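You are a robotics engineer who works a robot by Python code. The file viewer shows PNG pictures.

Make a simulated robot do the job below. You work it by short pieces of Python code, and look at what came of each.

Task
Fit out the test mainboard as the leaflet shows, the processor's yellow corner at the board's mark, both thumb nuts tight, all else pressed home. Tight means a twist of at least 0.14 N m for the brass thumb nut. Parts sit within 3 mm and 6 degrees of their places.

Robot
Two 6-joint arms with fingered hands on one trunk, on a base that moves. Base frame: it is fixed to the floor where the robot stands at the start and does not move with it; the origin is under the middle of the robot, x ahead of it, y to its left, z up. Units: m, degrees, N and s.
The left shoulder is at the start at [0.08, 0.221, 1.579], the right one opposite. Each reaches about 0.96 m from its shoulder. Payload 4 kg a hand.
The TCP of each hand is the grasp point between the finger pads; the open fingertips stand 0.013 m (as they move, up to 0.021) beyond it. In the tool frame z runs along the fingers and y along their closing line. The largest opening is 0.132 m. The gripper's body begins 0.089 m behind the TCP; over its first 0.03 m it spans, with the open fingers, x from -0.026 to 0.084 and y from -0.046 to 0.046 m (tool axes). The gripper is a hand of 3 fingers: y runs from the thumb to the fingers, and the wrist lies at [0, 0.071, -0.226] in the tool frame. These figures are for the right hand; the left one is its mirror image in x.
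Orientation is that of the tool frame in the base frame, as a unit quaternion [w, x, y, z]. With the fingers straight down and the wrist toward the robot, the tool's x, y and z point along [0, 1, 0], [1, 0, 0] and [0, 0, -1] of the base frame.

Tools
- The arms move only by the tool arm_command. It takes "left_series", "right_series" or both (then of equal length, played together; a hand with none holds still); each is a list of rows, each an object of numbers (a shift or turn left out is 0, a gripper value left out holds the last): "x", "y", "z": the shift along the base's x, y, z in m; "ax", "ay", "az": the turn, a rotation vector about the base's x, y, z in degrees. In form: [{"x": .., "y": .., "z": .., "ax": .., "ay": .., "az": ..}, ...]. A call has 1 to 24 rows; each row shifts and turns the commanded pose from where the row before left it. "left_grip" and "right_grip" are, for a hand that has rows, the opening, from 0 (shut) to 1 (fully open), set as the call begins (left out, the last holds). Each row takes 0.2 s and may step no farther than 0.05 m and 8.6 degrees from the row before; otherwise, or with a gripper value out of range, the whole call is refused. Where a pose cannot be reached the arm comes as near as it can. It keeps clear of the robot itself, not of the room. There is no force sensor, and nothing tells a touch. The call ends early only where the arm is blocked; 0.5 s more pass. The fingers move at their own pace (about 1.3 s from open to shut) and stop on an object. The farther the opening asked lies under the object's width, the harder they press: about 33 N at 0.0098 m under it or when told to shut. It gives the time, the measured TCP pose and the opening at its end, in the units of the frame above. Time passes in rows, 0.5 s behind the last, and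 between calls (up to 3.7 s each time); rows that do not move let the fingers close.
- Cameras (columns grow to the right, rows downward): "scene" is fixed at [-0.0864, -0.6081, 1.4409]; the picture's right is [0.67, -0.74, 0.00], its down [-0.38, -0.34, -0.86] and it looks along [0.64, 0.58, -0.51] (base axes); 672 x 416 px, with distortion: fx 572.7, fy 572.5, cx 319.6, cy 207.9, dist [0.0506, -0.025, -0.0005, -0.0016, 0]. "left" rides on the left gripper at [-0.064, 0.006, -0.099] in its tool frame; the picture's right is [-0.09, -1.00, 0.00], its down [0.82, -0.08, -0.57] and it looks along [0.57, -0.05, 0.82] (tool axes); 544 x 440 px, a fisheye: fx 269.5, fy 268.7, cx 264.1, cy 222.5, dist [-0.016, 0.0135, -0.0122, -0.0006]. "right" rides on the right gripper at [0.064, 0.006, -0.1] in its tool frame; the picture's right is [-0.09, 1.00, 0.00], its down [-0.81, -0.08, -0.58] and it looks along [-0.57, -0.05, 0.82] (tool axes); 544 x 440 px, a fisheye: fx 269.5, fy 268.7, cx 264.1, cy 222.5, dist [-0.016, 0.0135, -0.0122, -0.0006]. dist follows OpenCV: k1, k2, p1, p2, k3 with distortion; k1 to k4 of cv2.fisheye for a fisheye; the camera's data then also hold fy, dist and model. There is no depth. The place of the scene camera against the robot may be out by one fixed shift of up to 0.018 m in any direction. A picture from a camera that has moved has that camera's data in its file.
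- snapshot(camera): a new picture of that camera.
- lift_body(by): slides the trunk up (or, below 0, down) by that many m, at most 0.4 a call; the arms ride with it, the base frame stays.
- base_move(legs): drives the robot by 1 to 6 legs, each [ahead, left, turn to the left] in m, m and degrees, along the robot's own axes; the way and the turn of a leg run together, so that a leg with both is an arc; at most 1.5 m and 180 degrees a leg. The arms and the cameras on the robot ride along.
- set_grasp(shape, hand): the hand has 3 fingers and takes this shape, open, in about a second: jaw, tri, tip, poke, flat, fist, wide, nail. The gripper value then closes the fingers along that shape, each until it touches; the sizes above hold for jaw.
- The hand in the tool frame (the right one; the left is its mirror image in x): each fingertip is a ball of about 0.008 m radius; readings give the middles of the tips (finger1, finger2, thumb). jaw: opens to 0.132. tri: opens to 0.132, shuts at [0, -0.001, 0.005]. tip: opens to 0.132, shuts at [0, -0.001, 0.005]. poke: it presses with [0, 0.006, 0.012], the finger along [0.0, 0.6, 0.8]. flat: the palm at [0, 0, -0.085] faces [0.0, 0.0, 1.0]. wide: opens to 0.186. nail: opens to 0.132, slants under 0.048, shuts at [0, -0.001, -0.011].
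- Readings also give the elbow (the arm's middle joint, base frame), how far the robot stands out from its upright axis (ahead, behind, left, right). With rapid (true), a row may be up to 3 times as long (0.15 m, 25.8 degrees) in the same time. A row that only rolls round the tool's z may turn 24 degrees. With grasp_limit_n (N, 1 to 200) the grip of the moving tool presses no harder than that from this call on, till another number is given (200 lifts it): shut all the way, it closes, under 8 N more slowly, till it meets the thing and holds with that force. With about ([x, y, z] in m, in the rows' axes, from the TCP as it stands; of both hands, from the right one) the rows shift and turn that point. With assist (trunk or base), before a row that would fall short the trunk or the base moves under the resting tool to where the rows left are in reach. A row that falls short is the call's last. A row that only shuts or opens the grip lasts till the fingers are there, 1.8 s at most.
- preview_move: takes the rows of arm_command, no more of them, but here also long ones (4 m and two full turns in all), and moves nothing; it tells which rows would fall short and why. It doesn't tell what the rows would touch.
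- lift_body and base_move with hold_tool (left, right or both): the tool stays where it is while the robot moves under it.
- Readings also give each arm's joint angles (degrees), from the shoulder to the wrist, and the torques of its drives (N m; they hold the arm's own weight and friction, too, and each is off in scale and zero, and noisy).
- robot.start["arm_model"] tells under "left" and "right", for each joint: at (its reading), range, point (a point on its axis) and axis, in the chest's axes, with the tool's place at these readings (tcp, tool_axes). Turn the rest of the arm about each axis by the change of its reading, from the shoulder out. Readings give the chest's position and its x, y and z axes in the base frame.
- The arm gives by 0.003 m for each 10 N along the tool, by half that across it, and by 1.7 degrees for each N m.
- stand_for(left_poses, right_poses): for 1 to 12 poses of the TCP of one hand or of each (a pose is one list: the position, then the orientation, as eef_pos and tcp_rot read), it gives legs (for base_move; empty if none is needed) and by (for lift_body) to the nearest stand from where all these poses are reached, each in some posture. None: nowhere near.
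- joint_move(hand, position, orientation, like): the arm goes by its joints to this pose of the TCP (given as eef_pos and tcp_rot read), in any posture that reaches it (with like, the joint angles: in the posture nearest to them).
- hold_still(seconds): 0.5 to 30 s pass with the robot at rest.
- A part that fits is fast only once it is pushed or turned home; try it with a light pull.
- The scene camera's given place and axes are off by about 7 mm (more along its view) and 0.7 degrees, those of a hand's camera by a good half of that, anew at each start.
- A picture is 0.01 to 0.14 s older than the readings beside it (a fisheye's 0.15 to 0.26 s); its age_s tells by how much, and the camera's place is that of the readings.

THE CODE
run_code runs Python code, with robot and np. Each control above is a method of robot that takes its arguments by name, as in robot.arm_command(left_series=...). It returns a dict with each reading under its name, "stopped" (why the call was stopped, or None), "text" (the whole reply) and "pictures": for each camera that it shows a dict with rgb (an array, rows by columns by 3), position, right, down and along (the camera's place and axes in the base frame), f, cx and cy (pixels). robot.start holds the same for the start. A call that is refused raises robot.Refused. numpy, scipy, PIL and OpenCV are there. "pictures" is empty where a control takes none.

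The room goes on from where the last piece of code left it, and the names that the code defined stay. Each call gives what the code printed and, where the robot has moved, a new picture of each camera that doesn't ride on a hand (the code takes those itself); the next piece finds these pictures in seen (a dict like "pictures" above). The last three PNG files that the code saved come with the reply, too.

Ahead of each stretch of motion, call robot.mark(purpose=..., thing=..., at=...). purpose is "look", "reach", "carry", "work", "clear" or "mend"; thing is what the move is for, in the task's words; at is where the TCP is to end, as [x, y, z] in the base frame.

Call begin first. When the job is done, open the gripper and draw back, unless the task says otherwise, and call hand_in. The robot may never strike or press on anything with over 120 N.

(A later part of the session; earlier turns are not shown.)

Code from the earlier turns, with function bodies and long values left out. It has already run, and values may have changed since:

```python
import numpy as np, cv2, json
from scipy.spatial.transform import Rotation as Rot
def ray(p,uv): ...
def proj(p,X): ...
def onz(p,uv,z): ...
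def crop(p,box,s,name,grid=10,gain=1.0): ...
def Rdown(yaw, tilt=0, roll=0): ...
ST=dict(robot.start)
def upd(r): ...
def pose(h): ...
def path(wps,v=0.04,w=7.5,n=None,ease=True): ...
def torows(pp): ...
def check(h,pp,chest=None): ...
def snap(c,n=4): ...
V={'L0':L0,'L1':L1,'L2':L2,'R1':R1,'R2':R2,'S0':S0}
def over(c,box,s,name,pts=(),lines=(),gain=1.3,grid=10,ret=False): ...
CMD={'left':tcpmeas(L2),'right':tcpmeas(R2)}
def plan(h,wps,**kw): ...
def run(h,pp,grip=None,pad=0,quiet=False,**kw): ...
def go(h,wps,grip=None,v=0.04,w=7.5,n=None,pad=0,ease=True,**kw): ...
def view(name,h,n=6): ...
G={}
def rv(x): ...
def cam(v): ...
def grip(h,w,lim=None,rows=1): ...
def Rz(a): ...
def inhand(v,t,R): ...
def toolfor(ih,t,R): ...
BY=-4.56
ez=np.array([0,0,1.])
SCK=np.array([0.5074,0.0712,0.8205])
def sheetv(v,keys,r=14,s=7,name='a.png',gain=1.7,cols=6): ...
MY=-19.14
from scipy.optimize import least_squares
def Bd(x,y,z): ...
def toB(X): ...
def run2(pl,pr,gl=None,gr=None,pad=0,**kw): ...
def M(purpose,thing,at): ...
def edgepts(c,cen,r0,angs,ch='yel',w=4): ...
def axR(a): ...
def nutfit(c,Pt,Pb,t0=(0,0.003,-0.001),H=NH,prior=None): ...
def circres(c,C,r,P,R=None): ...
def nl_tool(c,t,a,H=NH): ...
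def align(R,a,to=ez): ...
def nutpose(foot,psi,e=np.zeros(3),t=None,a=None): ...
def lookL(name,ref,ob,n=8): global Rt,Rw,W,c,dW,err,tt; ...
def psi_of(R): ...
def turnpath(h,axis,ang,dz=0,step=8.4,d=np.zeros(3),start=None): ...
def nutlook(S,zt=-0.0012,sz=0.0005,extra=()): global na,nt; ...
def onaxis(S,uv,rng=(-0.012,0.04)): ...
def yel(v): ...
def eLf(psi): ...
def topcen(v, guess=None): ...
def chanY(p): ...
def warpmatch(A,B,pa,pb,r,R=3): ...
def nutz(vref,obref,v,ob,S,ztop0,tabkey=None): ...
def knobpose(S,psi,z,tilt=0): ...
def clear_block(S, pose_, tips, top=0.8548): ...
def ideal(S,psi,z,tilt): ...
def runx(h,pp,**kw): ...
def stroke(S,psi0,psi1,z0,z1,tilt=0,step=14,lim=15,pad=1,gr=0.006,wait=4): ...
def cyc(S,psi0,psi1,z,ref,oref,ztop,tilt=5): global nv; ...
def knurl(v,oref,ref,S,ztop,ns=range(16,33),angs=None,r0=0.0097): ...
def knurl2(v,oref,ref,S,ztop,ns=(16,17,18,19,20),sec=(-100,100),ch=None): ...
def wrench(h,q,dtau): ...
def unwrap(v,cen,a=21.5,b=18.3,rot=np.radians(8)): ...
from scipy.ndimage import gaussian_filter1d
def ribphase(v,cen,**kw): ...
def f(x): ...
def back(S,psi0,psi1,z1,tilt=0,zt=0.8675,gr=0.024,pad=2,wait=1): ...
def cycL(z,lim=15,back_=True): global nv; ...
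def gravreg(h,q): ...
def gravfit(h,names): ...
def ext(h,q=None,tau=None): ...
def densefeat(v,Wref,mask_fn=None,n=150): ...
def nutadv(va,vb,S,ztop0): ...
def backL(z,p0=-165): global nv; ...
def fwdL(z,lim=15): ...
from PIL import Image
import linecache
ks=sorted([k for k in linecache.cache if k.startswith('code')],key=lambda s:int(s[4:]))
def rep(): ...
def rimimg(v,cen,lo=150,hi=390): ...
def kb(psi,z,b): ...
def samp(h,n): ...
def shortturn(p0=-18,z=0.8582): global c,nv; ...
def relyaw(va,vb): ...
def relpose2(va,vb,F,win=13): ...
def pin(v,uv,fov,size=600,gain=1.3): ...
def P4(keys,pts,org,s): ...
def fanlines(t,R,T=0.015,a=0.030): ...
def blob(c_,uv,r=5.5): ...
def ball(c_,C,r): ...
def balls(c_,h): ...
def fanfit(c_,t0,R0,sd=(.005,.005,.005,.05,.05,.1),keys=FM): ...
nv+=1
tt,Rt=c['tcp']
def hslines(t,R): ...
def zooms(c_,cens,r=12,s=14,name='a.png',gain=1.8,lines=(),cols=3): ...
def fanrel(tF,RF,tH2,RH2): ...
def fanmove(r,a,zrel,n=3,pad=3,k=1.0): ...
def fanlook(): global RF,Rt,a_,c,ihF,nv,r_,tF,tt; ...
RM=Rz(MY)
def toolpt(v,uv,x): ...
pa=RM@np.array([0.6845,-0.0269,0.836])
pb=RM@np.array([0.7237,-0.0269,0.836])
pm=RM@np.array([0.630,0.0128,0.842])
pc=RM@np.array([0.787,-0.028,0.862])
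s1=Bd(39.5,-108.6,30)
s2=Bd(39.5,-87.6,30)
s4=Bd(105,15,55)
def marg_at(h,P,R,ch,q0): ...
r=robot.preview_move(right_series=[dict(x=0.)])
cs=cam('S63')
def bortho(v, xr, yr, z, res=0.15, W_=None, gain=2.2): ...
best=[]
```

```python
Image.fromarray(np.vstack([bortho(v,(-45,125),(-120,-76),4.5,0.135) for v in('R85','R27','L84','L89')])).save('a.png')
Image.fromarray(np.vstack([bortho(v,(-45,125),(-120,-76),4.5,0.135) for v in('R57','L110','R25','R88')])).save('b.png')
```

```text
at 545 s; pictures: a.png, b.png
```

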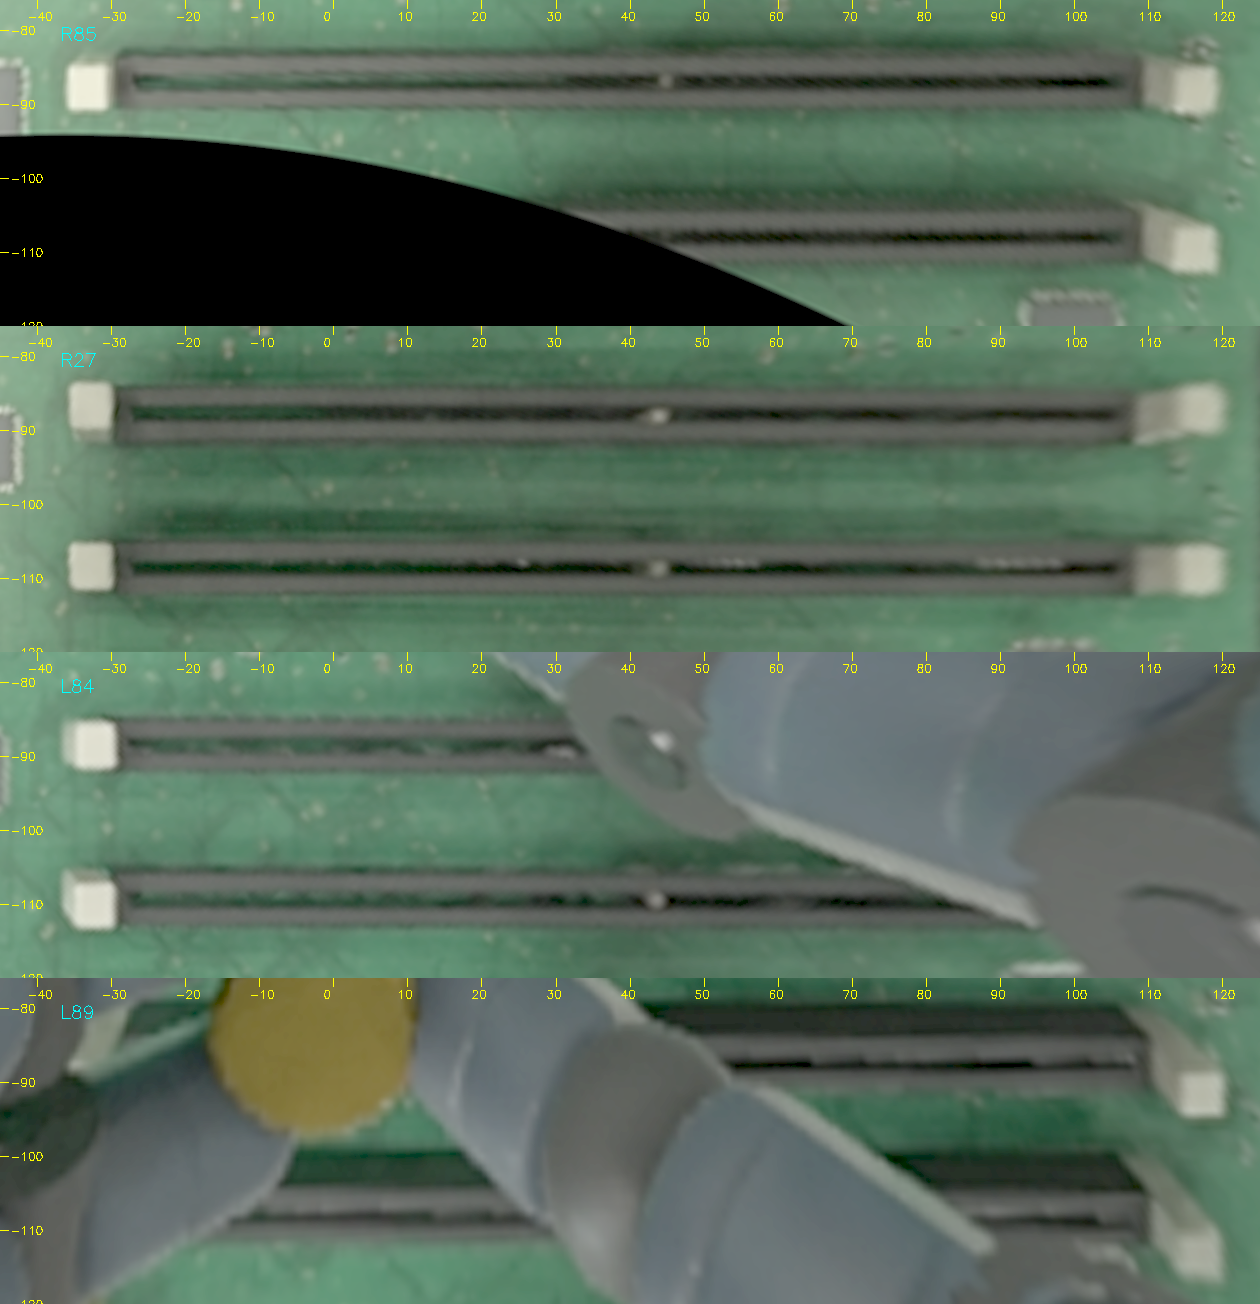

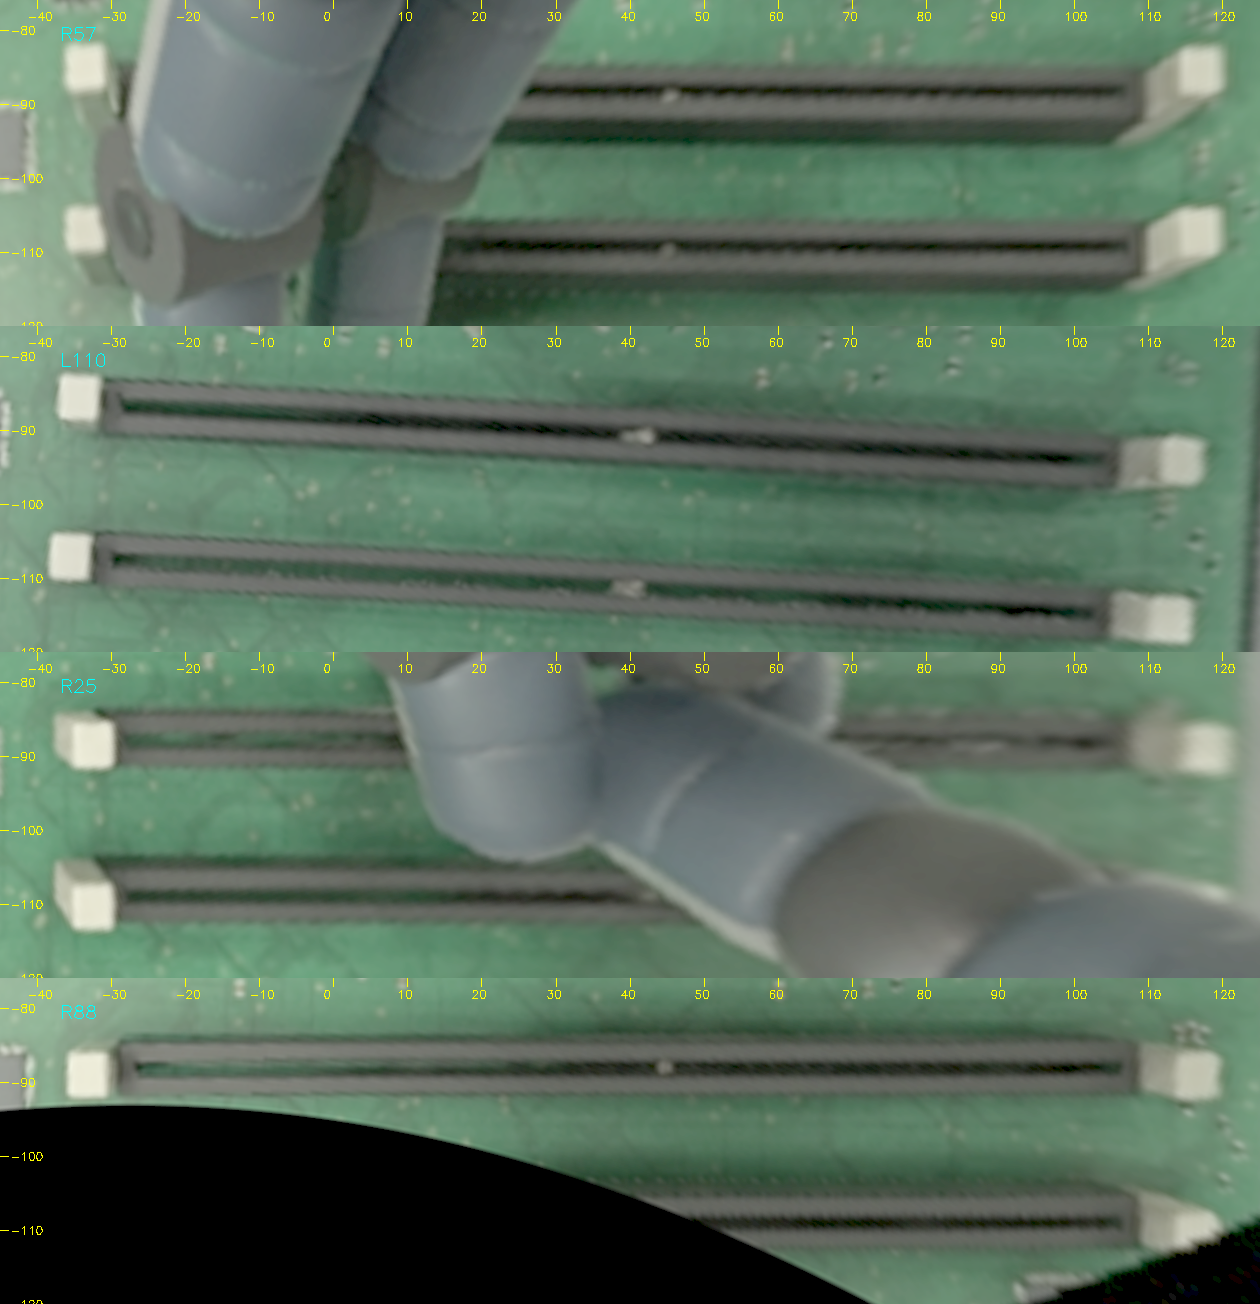

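```python
p,R=CMD['left'];park=np.array([0.43,0.26,0.925])
M('clear','fan',park)
p0=p-ez*0.0025
pp=[(p,R),(p0,R),(p0,R)]+path([(p0+ez*0.006,R),(p0+ez*0.035,R),(p0+[-0.025,0.07,0.058],Rdown(-172)),(park,Rdown(-150))],v=0.04)
ms=check('left',pp);print(len(pp),ms);assert min(ms[0])>=3
run('left',pp,grip=0.074)
e0={h:np.array(ST[h+'_eef_pos']) for h in CMD};R0={h:pose(h)[1] for h in CMD};b0=np.array(ST['robot x, y, heading'])
M('reach','memory stick',CMD['right'][0]+[0.06,0,0])
upd(robot.base_move(legs=[[0.06,0,0]]));print(ST['time'],ST['stopped'],ST['chest position'],b0,ST['robot x, y, heading'])
for h in CMD: print(h,np.array(ST[h+'_eef_pos'])-e0[h],np.degrees(Rot.from_matrix(pose(h)[1]@R0[h].T).as_rotvec()).round(2))
view('R92','right',14);view('L%d'%nv,'left',10);print(nv);nv+=1;nr=93
crop(cam('R92'),(0,0,544,440),2,'a.png',grid=20,gain=1.3)
crop(cam('L%d'%(nv-1)),(0,0,544,440),2,'b.png',grid=20,gain=1.3)
```

```text
11 ([30, 30, 30, 29, 27, 30, 32, 34, 34, 33, 32], array([   1.,  -32.,    0.,  113.,  -25.,  -48., -140.]))
left t548.0 at [0.4294 0.257  0.922 ] err mm [-0.6 -3.  -3. ] deg [0.13 0.45 0.51] w 0.073 q [0.2, -31.6, 0.0, 111.8, -26.2, -47.8, -137.6] tau [0.45, -0.82, 0.27, 6.54, -0.49, 0.24, -0.11] stopped None
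549.8 None [0.1828, 0.0012, 1.583] [ 1.238e-01 -3.000e-04 -5.000e-01] [0.1778, -0.0007, 0.2]
left [0.0589 0.0003 0.    ] [ 0.16  0.04 -0.1 ]
right [0.0582 0.     0.0006] [ 0.07 -0.09  0.  ]
151
at 550 s; pictures: scene, a.png, b.png
```

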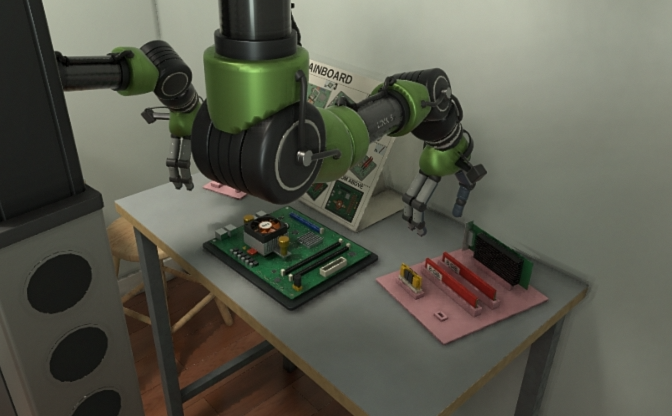

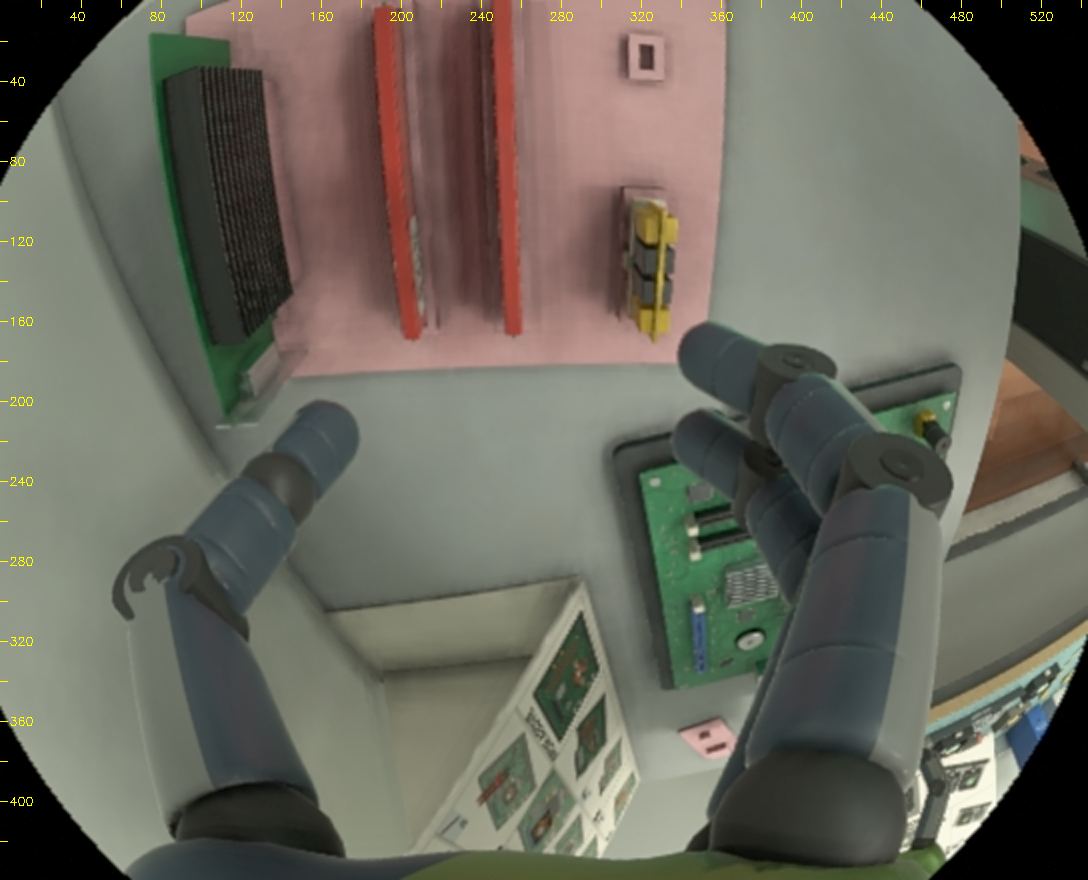

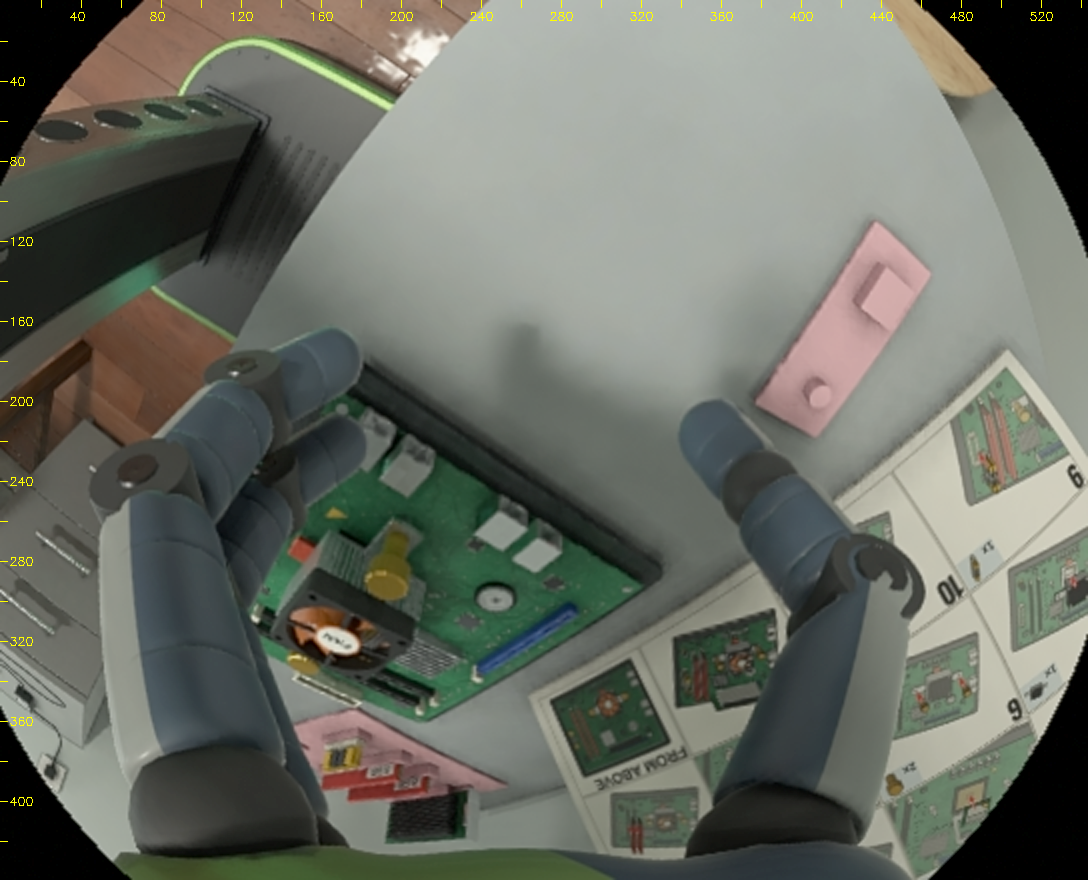

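```python
for h in CMD: CMD[h]=(CMD[h][0]+[0.0585,0.0002,0],CMD[h][1])
def chan(c_,kind):
    im=c_['rgb'].astype(np.float32);R_,G_,B_=im[...,0],im[...,1],im[...,2]
    return {'red':R_-G_,'g':G_,'lum':im.mean(2),'yel':(R_+G_)/2-B_,'grn':G_-R_,'r':R_,'b':B_}[kind]
def ledge(c_,A,B,n=12,kind='g',w=2.5,sign=0,t=(0.05,0.95),minstep=6):
    # sub-pixel edge points near the picture of the line A-B; sign: of the step to the left of A->B in the picture
    g=chan(c_,kind);out=[];H,Wd=g.shape
    for u in np.linspace(t[0],t[1],n):
        X=A+(B-A)*u;q=proj(c_,np.array([X,X+(B-A)*0.01]));d=q[1]-q[0];d/=np.linalg.norm(d);nn=np.array([d[1],-d[0]])
        if not(4<q[0][0]<Wd-5 and 4<q[0][1]<H-5): continue
        rs=np.arange(-w-1,w+1.01,0.1);P=q[0]+rs[None,:,None]*nn+np.linspace(-1.5,1.5,5)[:,None,None]*d
        v=cv2.remap(g,P[...,0].astype(np.float32),P[...,1].astype(np.float32),cv2.INTER_CUBIC).mean(0);dv=np.gradient(gaussian_filter1d(v,4))*10
        dv=(dv*sign if sign else np.abs(dv))[10:-10];i=dv.argmax()
        if 0<i<len(dv)-1 and dv[i]>minstep: out.append(q[0]+nn*(rs[10+i]+0.05*(dv[i-1]-dv[i+1])/(dv[i-1]-2*dv[i]+dv[i+1]-1e-9)))
    return np.array(out).reshape(-1,2)
def lres(c_,A,B,P):
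    if not len(P): return np.zeros(0)
    o=c_['position'];n=np.cross(A-o,B-o);n/=np.linalg.norm(n);return (ray(c_,P)@n)*c_['f']
crop(cam('R92'),(170,90,350,190),7,'a.png',gain=1.4)
crop(cam('R92'),(60,0,280,110),6,'b.png',gain=1.4)
crop(cam('R92'),(295,85,355,180),12,'c.png',gain=1.4)
```

```text
at 550 s; pictures: a.png, b.png, c.png
```

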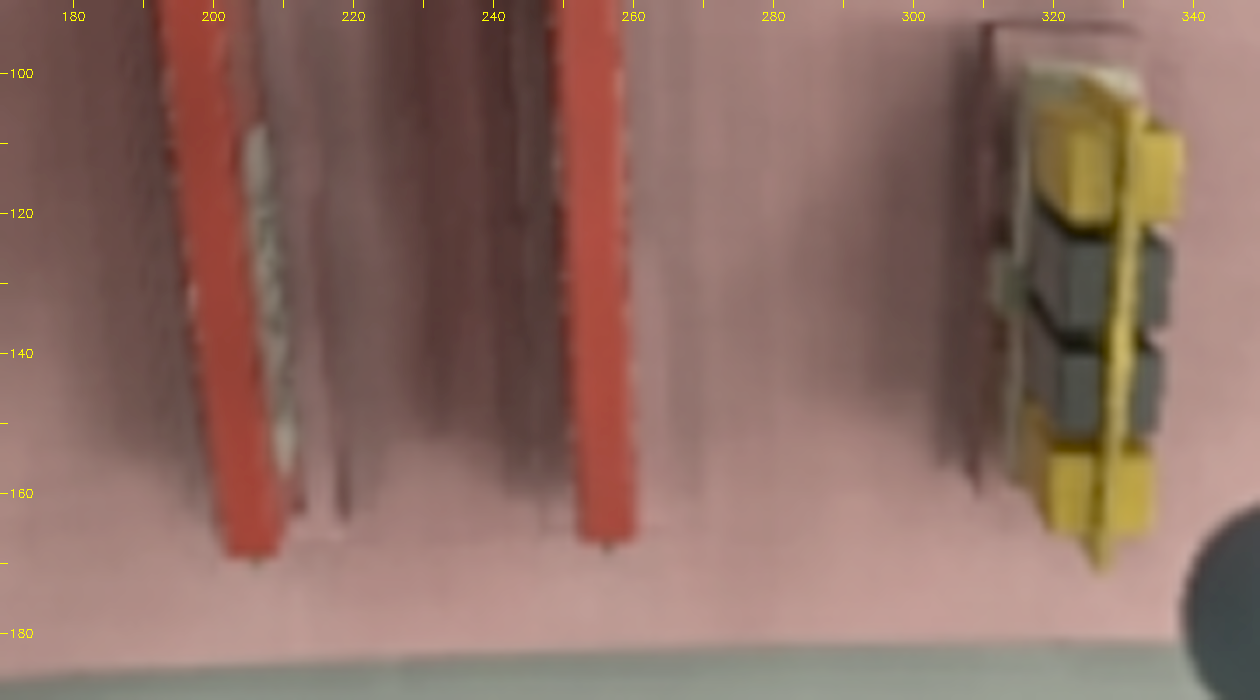

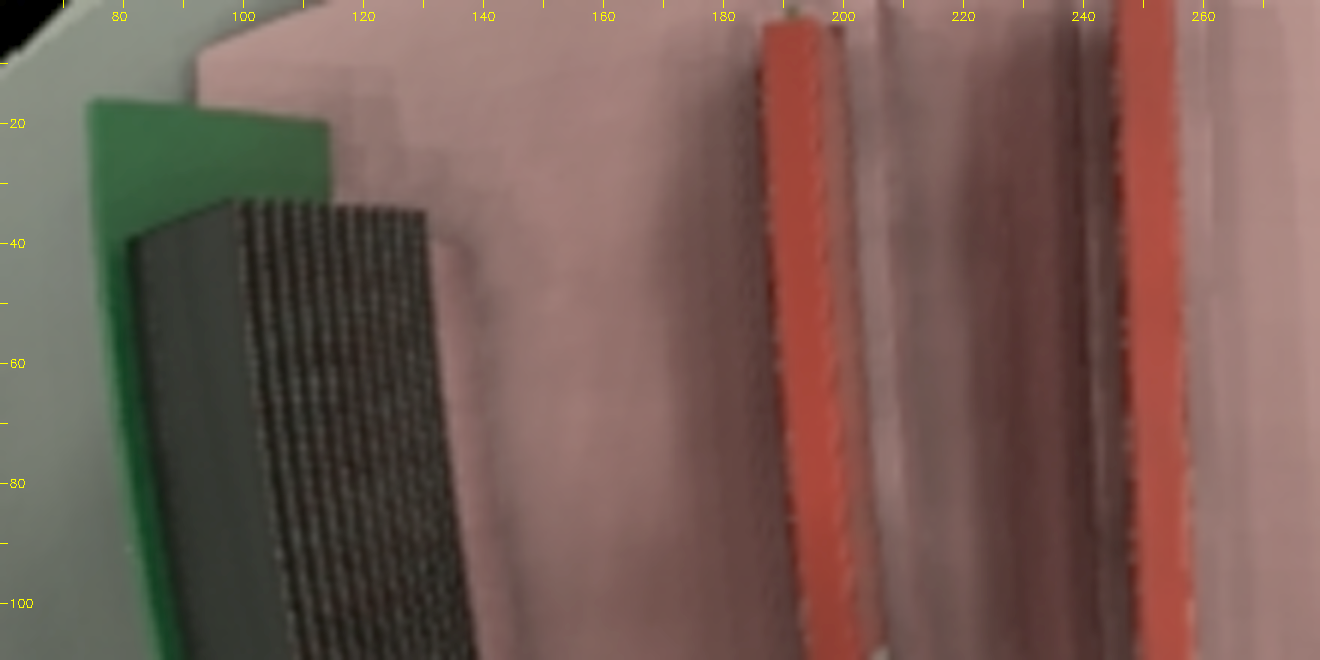

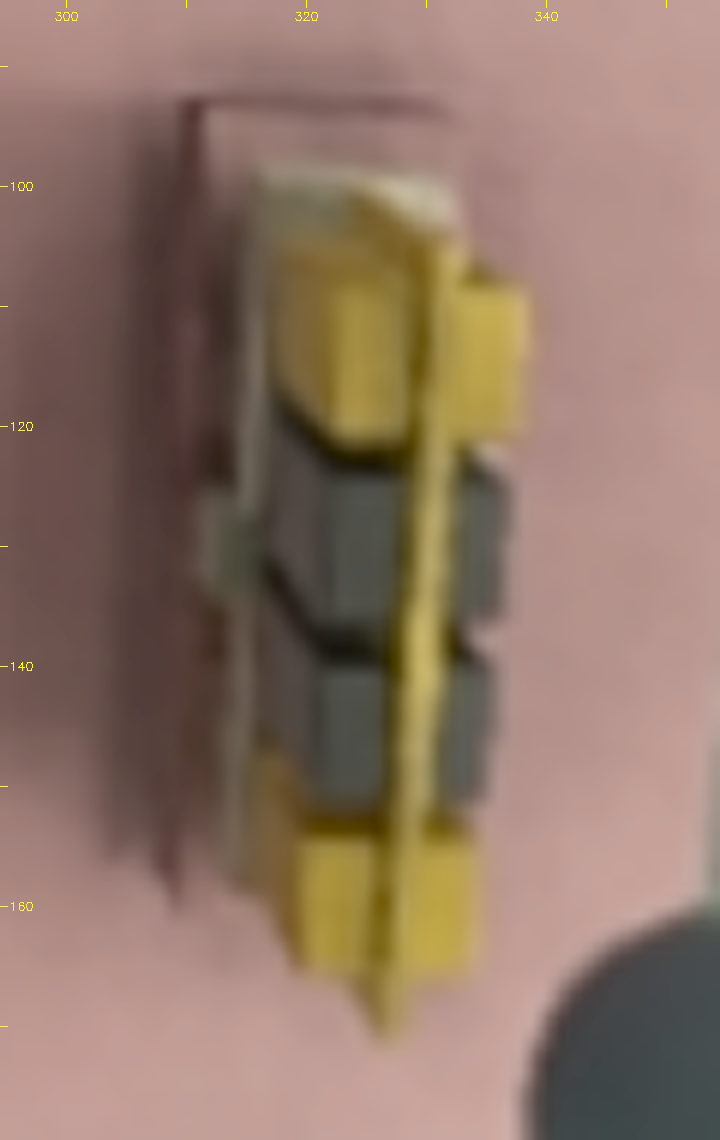

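```python
c=cam('R92')
print((onz(c,[[256.3,167.3],[250.8,5],[205.4,169.2],[191,2.7],[260.4,160],[252,160],[258.5,90],[249,90]],0.838)@RM*1e3).round(1))
print((onz(c,[[326.5,171],[331.5,104]],0.8465)@RM*1e3).round(1),(onz(c,[[73.6,15.5],[109,211]],0.8745)@RM*1e3).round(1))
TR=5
def gpose(P,psi,tilt=TR,tp=(0,0.0005,0.004),e=np.zeros(3)):
    R=Rdown(psi,tilt);return (np.array(P)-R@np.array(tp)-e,R)
pa=RM@np.array([0.6845,-0.0269,0.838]);eR=np.array([0.001,-0.001,-0.001])
hv=gpose(pa+ez*0.020,-19.1,e=eR)
p,R=CMD['right']
wp=[(np.array([0.655,-0.225,0.915]),Rdown(100,3)),(np.array([0.652,-0.242,0.888]),Rdown(45,9)),(hv[0]+[0.003,0.002,0.012],Rdown(3,8)),hv]
pp=plan('right',wp,w=8.45);print(len(pp),check('right',pp))
print(robot.preview_move(right_series=torows(pp))['text'])
```

```text
[[680.3  37.6 838. ]
 [680.1 -86.5 838. ]
 [720.8  37.4 838. ]
 [720.5 -93.  838. ]
 [676.9  31.5 838. ]
 [683.4  31.3 838. ]
 [676.7 -23.1 838. ]
 [683.3 -23.3 838. ]]
[[626.4  37.7 846.5]
 [626.3 -14.7 846.5]] [[ 792.5 -100.   874.5]
 [ 795.9   50.4  874.5]]
24 ([18, 25, 36, 45, 48, 44, 39, 34, 30, 26, 23, 20, 17, 15, 13, 11, 9, 7, 6, 5, 4, 4, 5, 5], array([   6.,   11.,    0.,   64.,    8., -109.,   13.]))
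every row is in reach
right fingertips at the last pose, as now bent (base frame): [[0.686, -0.254, 0.861], [0.679, -0.276, 0.861], [0.597, -0.235, 0.854]]
at 550 s; pictures: scene
```

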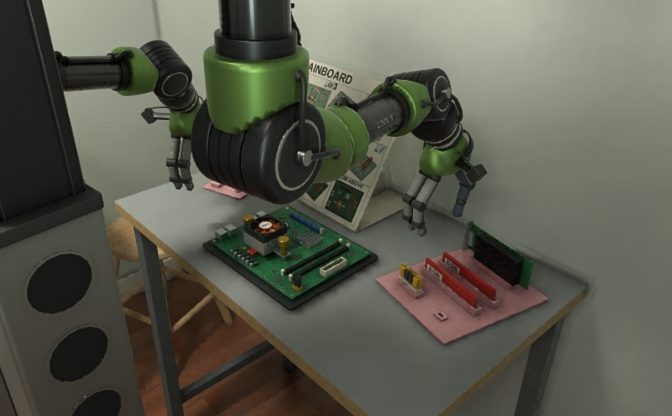

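```python
pa=RM@np.array([0.6812,-0.0272,0.838]);hv=gpose(pa+ez*0.018,-19.1,e=eR)
wp[-1]=hv;wp[-2]=(hv[0]+[0.003,0.002,0.012],Rdown(3,8))
pp=plan('right',wp,w=8.45);assert min(check('right',pp)[0])>=2
M('reach','memory stick',pa)
run('right',pp,grip=0.024,pad=25-len(pp))
upd(robot.hold_still(seconds=0.5))
def rview(n=14):
    global c,nr,tt,Rt
    v='R%d'%nr;nr+=1;view(v,'right',n);c=cam(v);tt,Rt=c['tcp'];print(v,c['st']['right_fingertips']);return v
rview()
def rambox(t,R,L=0.1296,w=0.0066,H=0.022):
    q=lambda x,y,z:t+R@np.array([x,y,z])
    return [[q(-L/2,-w/2,0),q(L/2,-w/2,0),q(L/2,w/2,0),q(-L/2,w/2,0),q(-L/2,-w/2,0)],[q(-L/2,-w/2,-H),q(L/2,-w/2,-H)],[q(-L/2,w/2,-H),q(L/2,w/2,-H)]]
RA_=Rz(MY-90)   # x: from the label end to the plain end; -y: label face
over(c,(130,0,400,340),3,'a.png',gain=1.4,lines=rambox(pa,RA_)+balls(c,'right'));
```

```text
right t555.0 at [ 0.6375 -0.2486  0.8606] err mm [ 4.7 -0.8 -0.3] deg [ 0.16  0.29 -0.21] w 0.0225 q [6.1, 10.7, 0.0, 63.4, 7.9, -108.5, 13.3] tau [-1.01, 8.02, -2.61, 7.74, 0.41, -0.45, 0.39] stopped None
R93 [[0.012, 0.0199, 0.005], [-0.012, 0.0186, 0.0046], [-0.0005, -0.0207, 0.0042]]
at 556 s; pictures: scene, a.png
```

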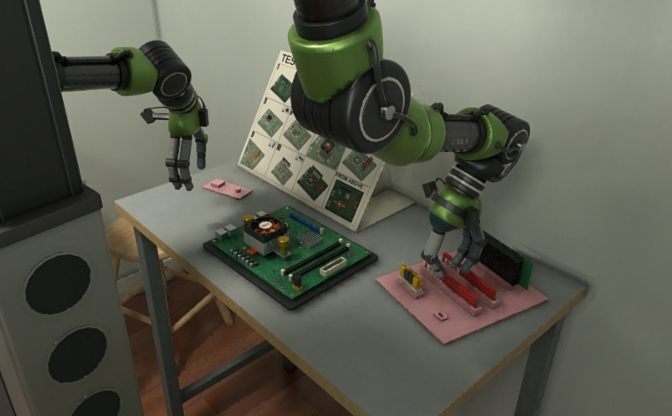

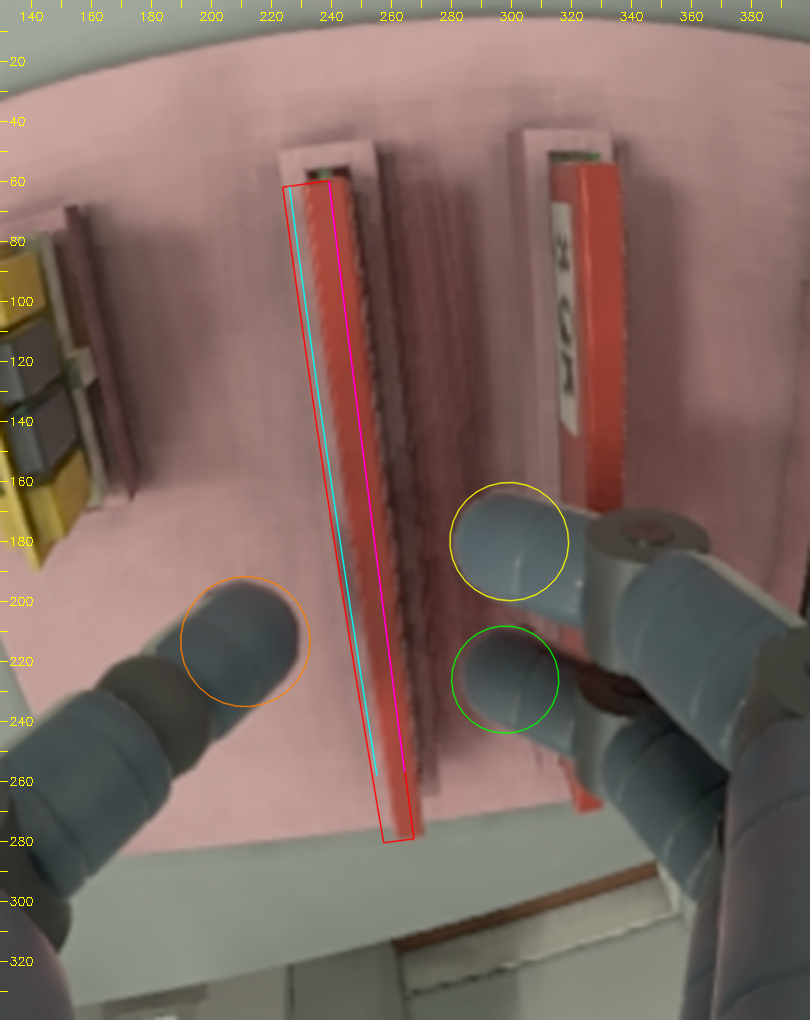

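```python
RL,RW,RH_=0.1296,0.0068,0.022
def ramsegs(c_,t,R):
    q=lambda x,y,z:t+R@np.array([x,y,z]);o=R.T@(c_['position']-t);S=[]
    for sy in(-1,1):
        z=-RH_ if o[1]*sy>RW/2 else 0;S.append((np.array([-RL/2,sy*RW/2,z]),np.array([RL/2,sy*RW/2,z])))
    for sx in(-1,1):
        z=-RH_ if o[0]*sx>RL/2 else 0;S.append((np.array([sx*RL/2,-RW/2,z]),np.array([sx*RL/2,RW/2,z])))
    return S
def redsign(c_,A,B,C):
    q=proj(c_,np.array([(A+B)/2,(A+B)/2+(B-A)*0.01,C]));d=q[1]-q[0];return 1 if np.array([d[1],-d[0]])@(q[2]-q[0])>0 else -1
def ramedges(c_,t,R,w=3,skip=None):
    E=[]
    for i,(a,b) in enumerate(ramsegs(c_,t,R)):
        A,B=t+R@a,t+R@b;m=(a+b)/2;C=t+R@(m*[0,1,1] if i>1 else m*[1,0,1]-[0,np.sign(m[1])*0.004,0])
        P=ledge(c_,A,B,n=40 if i<2 else 4,kind='red',w=w,sign=redsign(c_,A,B,C),t=(0.02,0.98) if i<2 else (0.22,0.78),minstep=5)
        if skip is not None and len(P): P=P[~skip(P)]
        E.append(P)
    return E
def ramfit(c_,t,R,sd=(.005,.005,.003,.002,.004,.05),ws=(6,3,2),skip=None,verbose=True):
    t0,R0=t,R;x=np.zeros(6)
    for w in ws:
        E=ramedges(c_,t,R,w,skip)
        def f(x):
            t_,R_=t0+R0@x[:3],R0@rv(x[3:]);return np.r_[np.concatenate([lres(c_,t_+R_@a,t_+R_@b,P) for (a,b),P in zip(ramsegs(c_,t_,R_),E)])/0.3,x/np.array(sd)]
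        s=least_squares(f,x,x_scale=1e-3,loss='soft_l1',diff_step=None);x=s.x;t,R=t0+R0@x[:3],R0@rv(x[3:])
    if verbose: print('ram',t.round(4),Rot.from_matrix(R).as_euler('ZYX',degrees=True).round(2),'n',[len(P) for P in E],'res',[float(np.median(lres(c_,t+R@a,t+R@b,P)).round(2)) if len(P) else None for (a,b),P in zip(ramsegs(c_,t,R),E)],'cam in ram',(R.T@(c_['position']-t)*1e3).round(1))
    return t,R,E
tA,RA,E=ramfit(c,pa+RM@[0.003,0,0],RA_)
print('in tool',(Rt.T@(tA-tt)*1e3).round(1),'psi',psi_of(Rt))
def dots(name,box,s,E):
    im=np.array(Image.open(name))
    for P in E:
        for uv in P: cv2.circle(im,tuple(int(a) for a in((uv-box[:2]+.5)*s-.5).round()),1,(255,255,255),-1)
    Image.fromarray(im).save(name)
bx_=np.array([205,40,305,290]);over(c,bx_,5,'a.png',gain=1.4,lines=rambox(tA,RA,w=RW));dots('a.png',bx_,5,E)
```

```text
ram [ 0.6372 -0.2492  0.8312] [-109.16   -6.55    0.  ] n [40, 40, 4, 4] res [-0.27, 0.37, -0.09, 0.23] cam in ram [-48.6   0.3 133.3]
in tool [ 0.1 -1.8 28.4] psi -19.26443337935137
at 556 s; pictures: a.png
```

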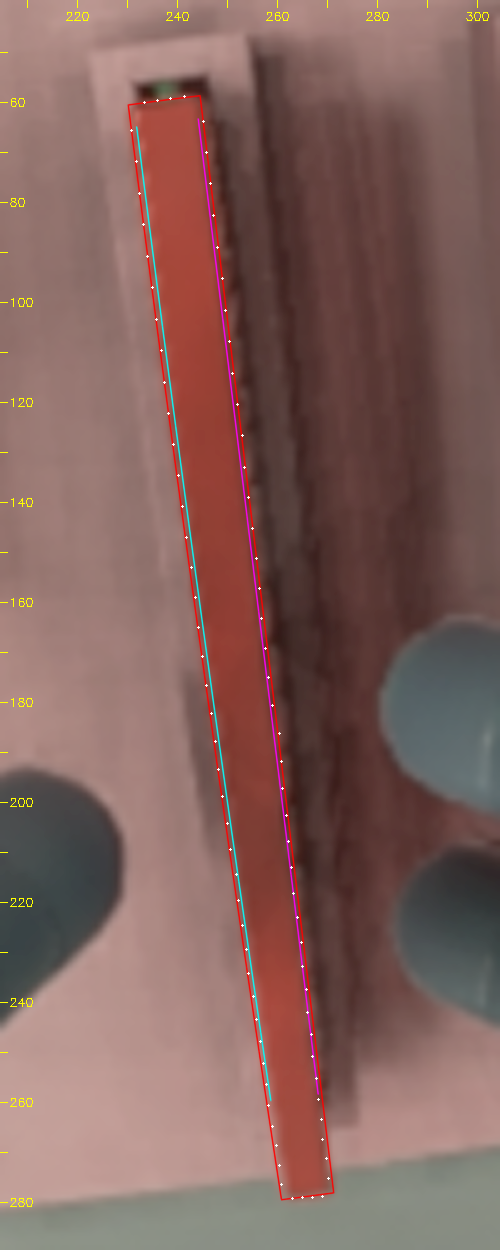

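```python
for RW in(0.0062,0.0064,0.0066):
    tA,RA,E=ramfit(c,pa+RM@[0.003,0,0],RA_,sd=(.005,.005,.003,.0001,.0001,.05));print(RW,'in tool',(Rt.T@(tA-tt)*1e3).round(1))
    r0,r1=[lres(c,tA+RA@a,tA+RA@b,P) for (a,b),P in list(zip(ramsegs(c,tA,RA),E))[:2]];print((r0-r1).reshape(-1,5).mean(1).round(2),((r0+r1)/2).reshape(-1,5).mean(1).round(2))
```

```text
ram [ 0.637  -0.2496  0.8379] [-109.21   -0.      0.  ] n [40, 40, 4, 4] res [-0.12, 0.15, -0.04, 0.13] cam in ram [-64.    0.3 120.2]
0.0062 in tool [-0.4 -1.3 21.8]
[-0.31 -0.1  -0.19 -0.07 -0.19 -0.21 -0.37 -0.35] [ 0.06 -0.   -0.1   0.02 -0.01 -0.01  0.04  0.01]
ram [ 0.637  -0.2496  0.8377] [-109.21   -0.      0.  ] n [40, 40, 4, 4] res [-0.29, 0.35, -0.09, 0.29] cam in ram [-64.    0.3 120.4]
0.0064 in tool [-0.4 -1.3 21.9]
[-0.74 -0.52 -0.58 -0.47 -0.55 -0.54 -0.72 -0.64] [ 0.09  0.03 -0.08  0.04  0.01  0.01  0.07  0.03]
ram [ 0.637  -0.2497  0.8375] [-109.22   -0.      0.  ] n [40, 40, 4, 4] res [-0.43, 0.57, -0.12, 0.45] cam in ram [-64.    0.2 120.6]
0.0066 in tool [-0.4 -1.3 22.1]
[-1.17 -0.94 -0.99 -0.85 -0.9  -0.89 -1.05 -0.93] [ 0.11  0.05 -0.05  0.06  0.02  0.03  0.09  0.05]
at 556 s; pictures: none, as the robot has not moved
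```

```python
RW=0.0061;tA,RA,E=ramfit(c,tA,RA,sd=(.005,.005,.003,.0001,.0001,.05),ws=(2,2))
TP=np.array([0,0.0008,0.004])
p,R=CMD['right'];d=(tA-ez*0.0055)-(tt+Rt@TP);print(d*1e3)
go('right',[(p+np.r_[d[:2],d[2]*0.5],R),(p+d,R)],grip=0.018,n=3,pad=2)
rview();t2,R2,E=ramfit(c,tA,RA,sd=(.005,.005,.003,.0001,.0001,.05));print('grip pt in tool',(Rt.T@(t2-ez*0.0055-tt)*1e3).round(1),ext('right')[0])
over(c,(150,20,380,320),3,'a.png',gain=1.4,lines=rambox(t2,R2,w=RW)+balls(c,'right'));
```

```text
ram [ 0.637  -0.2496  0.838 ] [-109.21   -0.      0.  ] n [40, 40, 4, 4] res [-0.04, 0.05, -0.01, 0.04] cam in ram [-64.    0.3 120.1]
[ -0.68226612  -0.14917344 -23.2726004 ]
right t556.7 at [ 0.6362 -0.2486  0.8372] err mm [ 4.1 -0.7 -0.5] deg [ 0.16  0.29 -0.21] w 0.0179 q [6.0, 12.4, 0.0, 56.9, 7.7, -103.6, 12.6] tau [-1.62, 8.4, -2.19, 6.68, 0.38, -0.5, 0.33] stopped None
R94 [[0.0117, 0.0156, 0.0049], [-0.0125, 0.0173, 0.005], [0.0003, -0.0175, 0.0037]]
ram [ 0.6369 -0.2492  0.838 ] [-109.21   -0.      0.  ] n [40, 40, 4, 4] res [0.0, -0.02, -0.01, -0.02] cam in ram [-63.6  -0.8  97.6]
grip pt in tool [-0.   1.2  4.8] [ 0.16  1.11 -1.47 -0.13  0.07  0.02]
at 557 s; pictures: scene, a.png
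```

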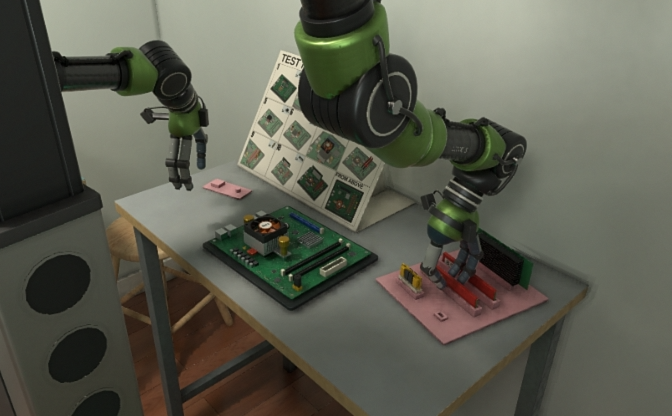

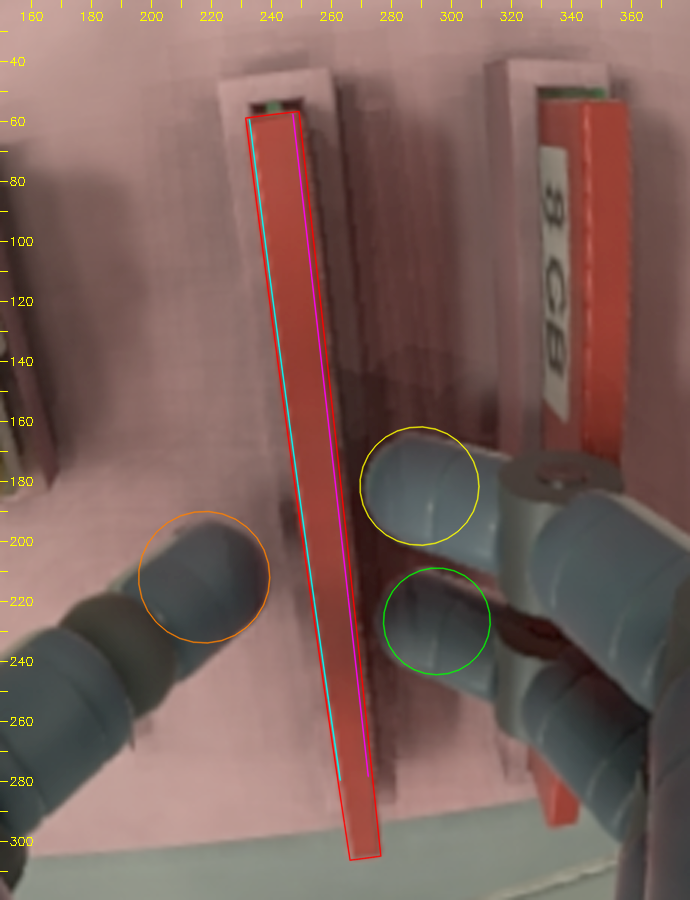

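```python
grip('right',0.0,lim=30,rows=3)
rview()
def skipf(P):
    m=np.zeros(len(P),bool)
    for t_ in c['st']['right_fingertips']:
        m|=np.linalg.norm(P-proj(c,(tt+Rt@np.array(t_))[None])[0],axis=1)<24
    return m
t3,R3,E=ramfit(c,t2,R2,sd=(.005,.005,.003,.002,.01,.05),skip=skipf);print('top in tool',(Rt.T@(t3-tt)*1e3).round(1),ext('right')[0])
over(c,(180,20,350,320),3,'a.png',gain=1.4,lines=rambox(t3,R3,w=RW)+balls(c,'right'));
```

```text
right t558.2 w 0.0033 tips [[0.012, 0.0102, 0.005], [-0.0113, 0.0108, 0.0044], [-0.0005, -0.0068, 0.0026]] at [0.6354, -0.2504, 0.837] stopped None
R95 [[0.012, 0.0102, 0.005], [-0.0113, 0.0108, 0.0044], [-0.0005, -0.0068, 0.0026]]
ram [ 0.6365 -0.2503  0.8391] [-109.22   -0.61    0.  ] n [33, 28, 4, 4] res [-0.06, 0.07, -0.04, 0.05] cam in ram [-62.7  -0.7  96.8]
top in tool [-0.2  1.6 -2.2] [-3.46  1.67  1.97 -0.05 -0.    0.11]
at 558 s; pictures: scene, a.png
```

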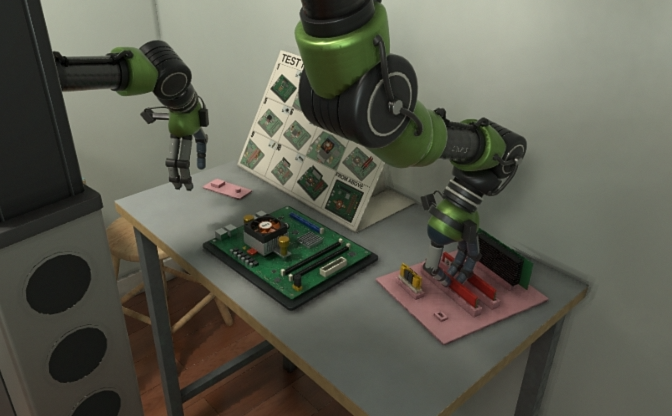

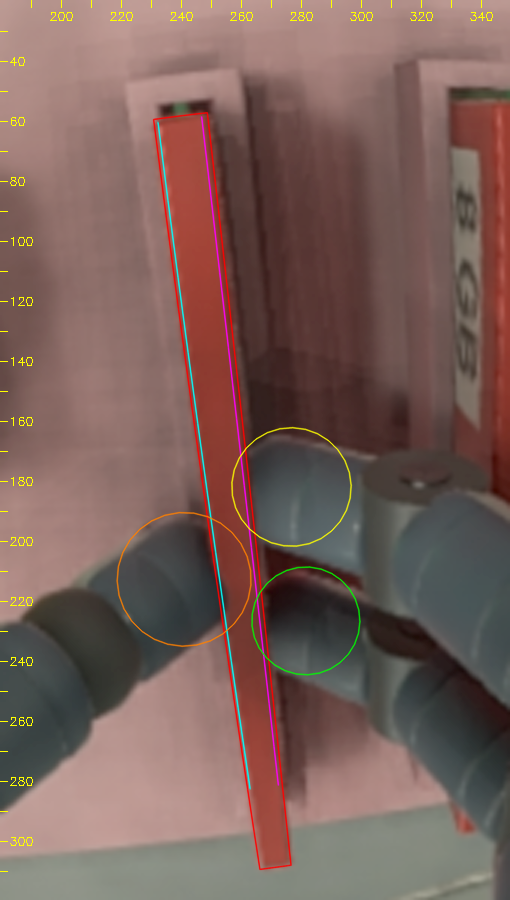

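```python
ihR=inhand('R95',t3,Rz(-109.22));HRAM=0.031
RSl=Rz(BY);slot2=Bd(39.6,-87.8,4.5);slot1=Bd(39.6,-108.7,4.5)
pH,RtH=toolfor(ihR,slot2+ez*(HRAM+0.011),RSl);eS=np.array([0.003,-0.001,-0.001]);hv=(pH-eS,RtH);print(pH,psi_of(RtH))
p,R=CMD['right']
M('carry','memory stick',pH-ez*0.016)
up=[(p,R),(p+ez*0.006,R),(p+ez*0.016,R)]
wp=[up[-1],(p+[-0.002,0.002,0.046],Rdown(-14,10)),(np.array([0.615,-0.19,0.895]),Rdown(18,13)),(np.array([0.565,-0.085,0.893]),Rdown(62,10)),(hv[0]+[0.001,-0.006,0.014],Rdown(83,6)),hv]
pp=up[:-1]+path(wp,v=0.035,w=8.3);ms=check('right',pp);print(len(pp),ms);assert min(ms[0])>=2
print(robot.preview_move(right_series=torows(pp))['text'][:100])
low=[min((a+b@(ihR[0]+ihR[1]@np.array([sx*0.067,0,-HRAM])))[2] for sx in(-1,1)) for a,b in pp];print(np.round(low,3),[a[:2].round(3).tolist() for a,b in pp])
```

```text
[ 0.53963278 -0.02082933  0.86466273] 85.42174746430268
18 ([11, 9, 7, 5, 4, 4, 4, 4, 5, 5, 5, 6, 6, 7, 7, 8, 9, 11], array([ -42.,    2.,    0.,   75.,  -24., -103.,  -43.]))
every row is in reach
right fingertips at the last pose, as now bent (base frame): [[0.529, -0.01, 0
[0.809 0.815 0.825 0.846 0.857 0.86  0.863 0.865 0.866 0.866 0.865 0.865 0.865 0.865 0.86  0.856 0.85  0.837] [[0.632, -0.248], [0.632, -0.248], [0.632, -0.248], [0.631, -0.247], [0.628, -0.236], [0.624, -0.223], [0.62, -0.21], [0.617, -0.196], [0.61, -0.18], [0.602, -0.162], [0.593, -0.144], [0.584, -0.125], [0.575, -0.107], [0.567, -0.089], [0.557, -0.068], [0.547, -0.047], [0.538, -0.026], [0.537, -0.02]]
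at 558 s; pictures: scene
```

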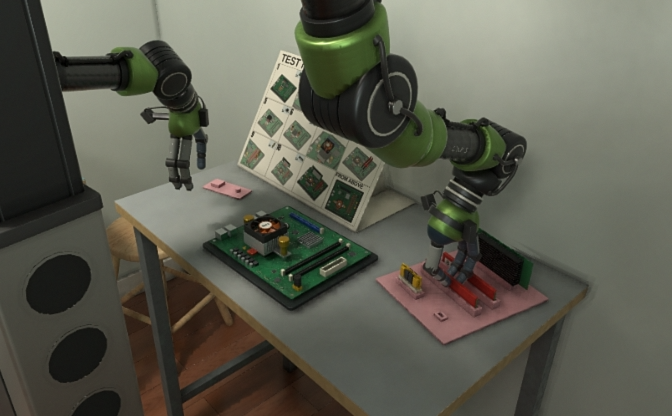

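```python
run('right',pp,pad=3)
rview(20)
t4,R4,E=ramfit(c,tt+Rt@ihR[0],Rt@ihR[1],sd=(.003,.003,.003,.002,.02,.05),skip=skipf);print('top in tool',(Rt.T@(t4-tt)*1e3).round(1))
crop(c,(0,0,544,440),2,'a.png',grid=20,gain=1.4)
sR=sheetv('R%d'%(nr-1),['r1n','r2n','r1f','r2f','cA','cB','cF','sNR','sFR','sFL','cC','cD','cE','pp','wNR','wNL','wFL','wFR'],name='b.png')
V['S64']=snap('scene',30);G['dv_S64']=G['dv_S0'];crop(cam('S64'),(255,205,375,305),9,'c.png',gain=1.6)
```

```text
right t562.3 at [ 0.5424 -0.021   0.8652] err mm [ 5.8 -1.2 -0.5] deg [-0.02  0.29 -0.  ] w 0.0033 q [-41.6, 2.4, 0.0, 74.6, -24.1, -103.0, -44.0] tau [-0.99, 6.26, -2.66, 9.08, -0.18, -0.44, 0.33] stopped None
R96 [[0.0118, 0.0093, 0.005], [-0.012, 0.0092, 0.0055], [0.0001, -0.0078, 0.0026]]
ram [ 0.5432 -0.0199  0.8711] [-4.36  3.47 -0.01] n [34, 26, 4, 4] res [0.09, -0.13, 0.01, -0.07] cam in ram [-69.8  -0.6  88.8]
top in tool [-1.1  2.  -5.8]
at 562 s; pictures: scene, a.png, b.png, c.png
```

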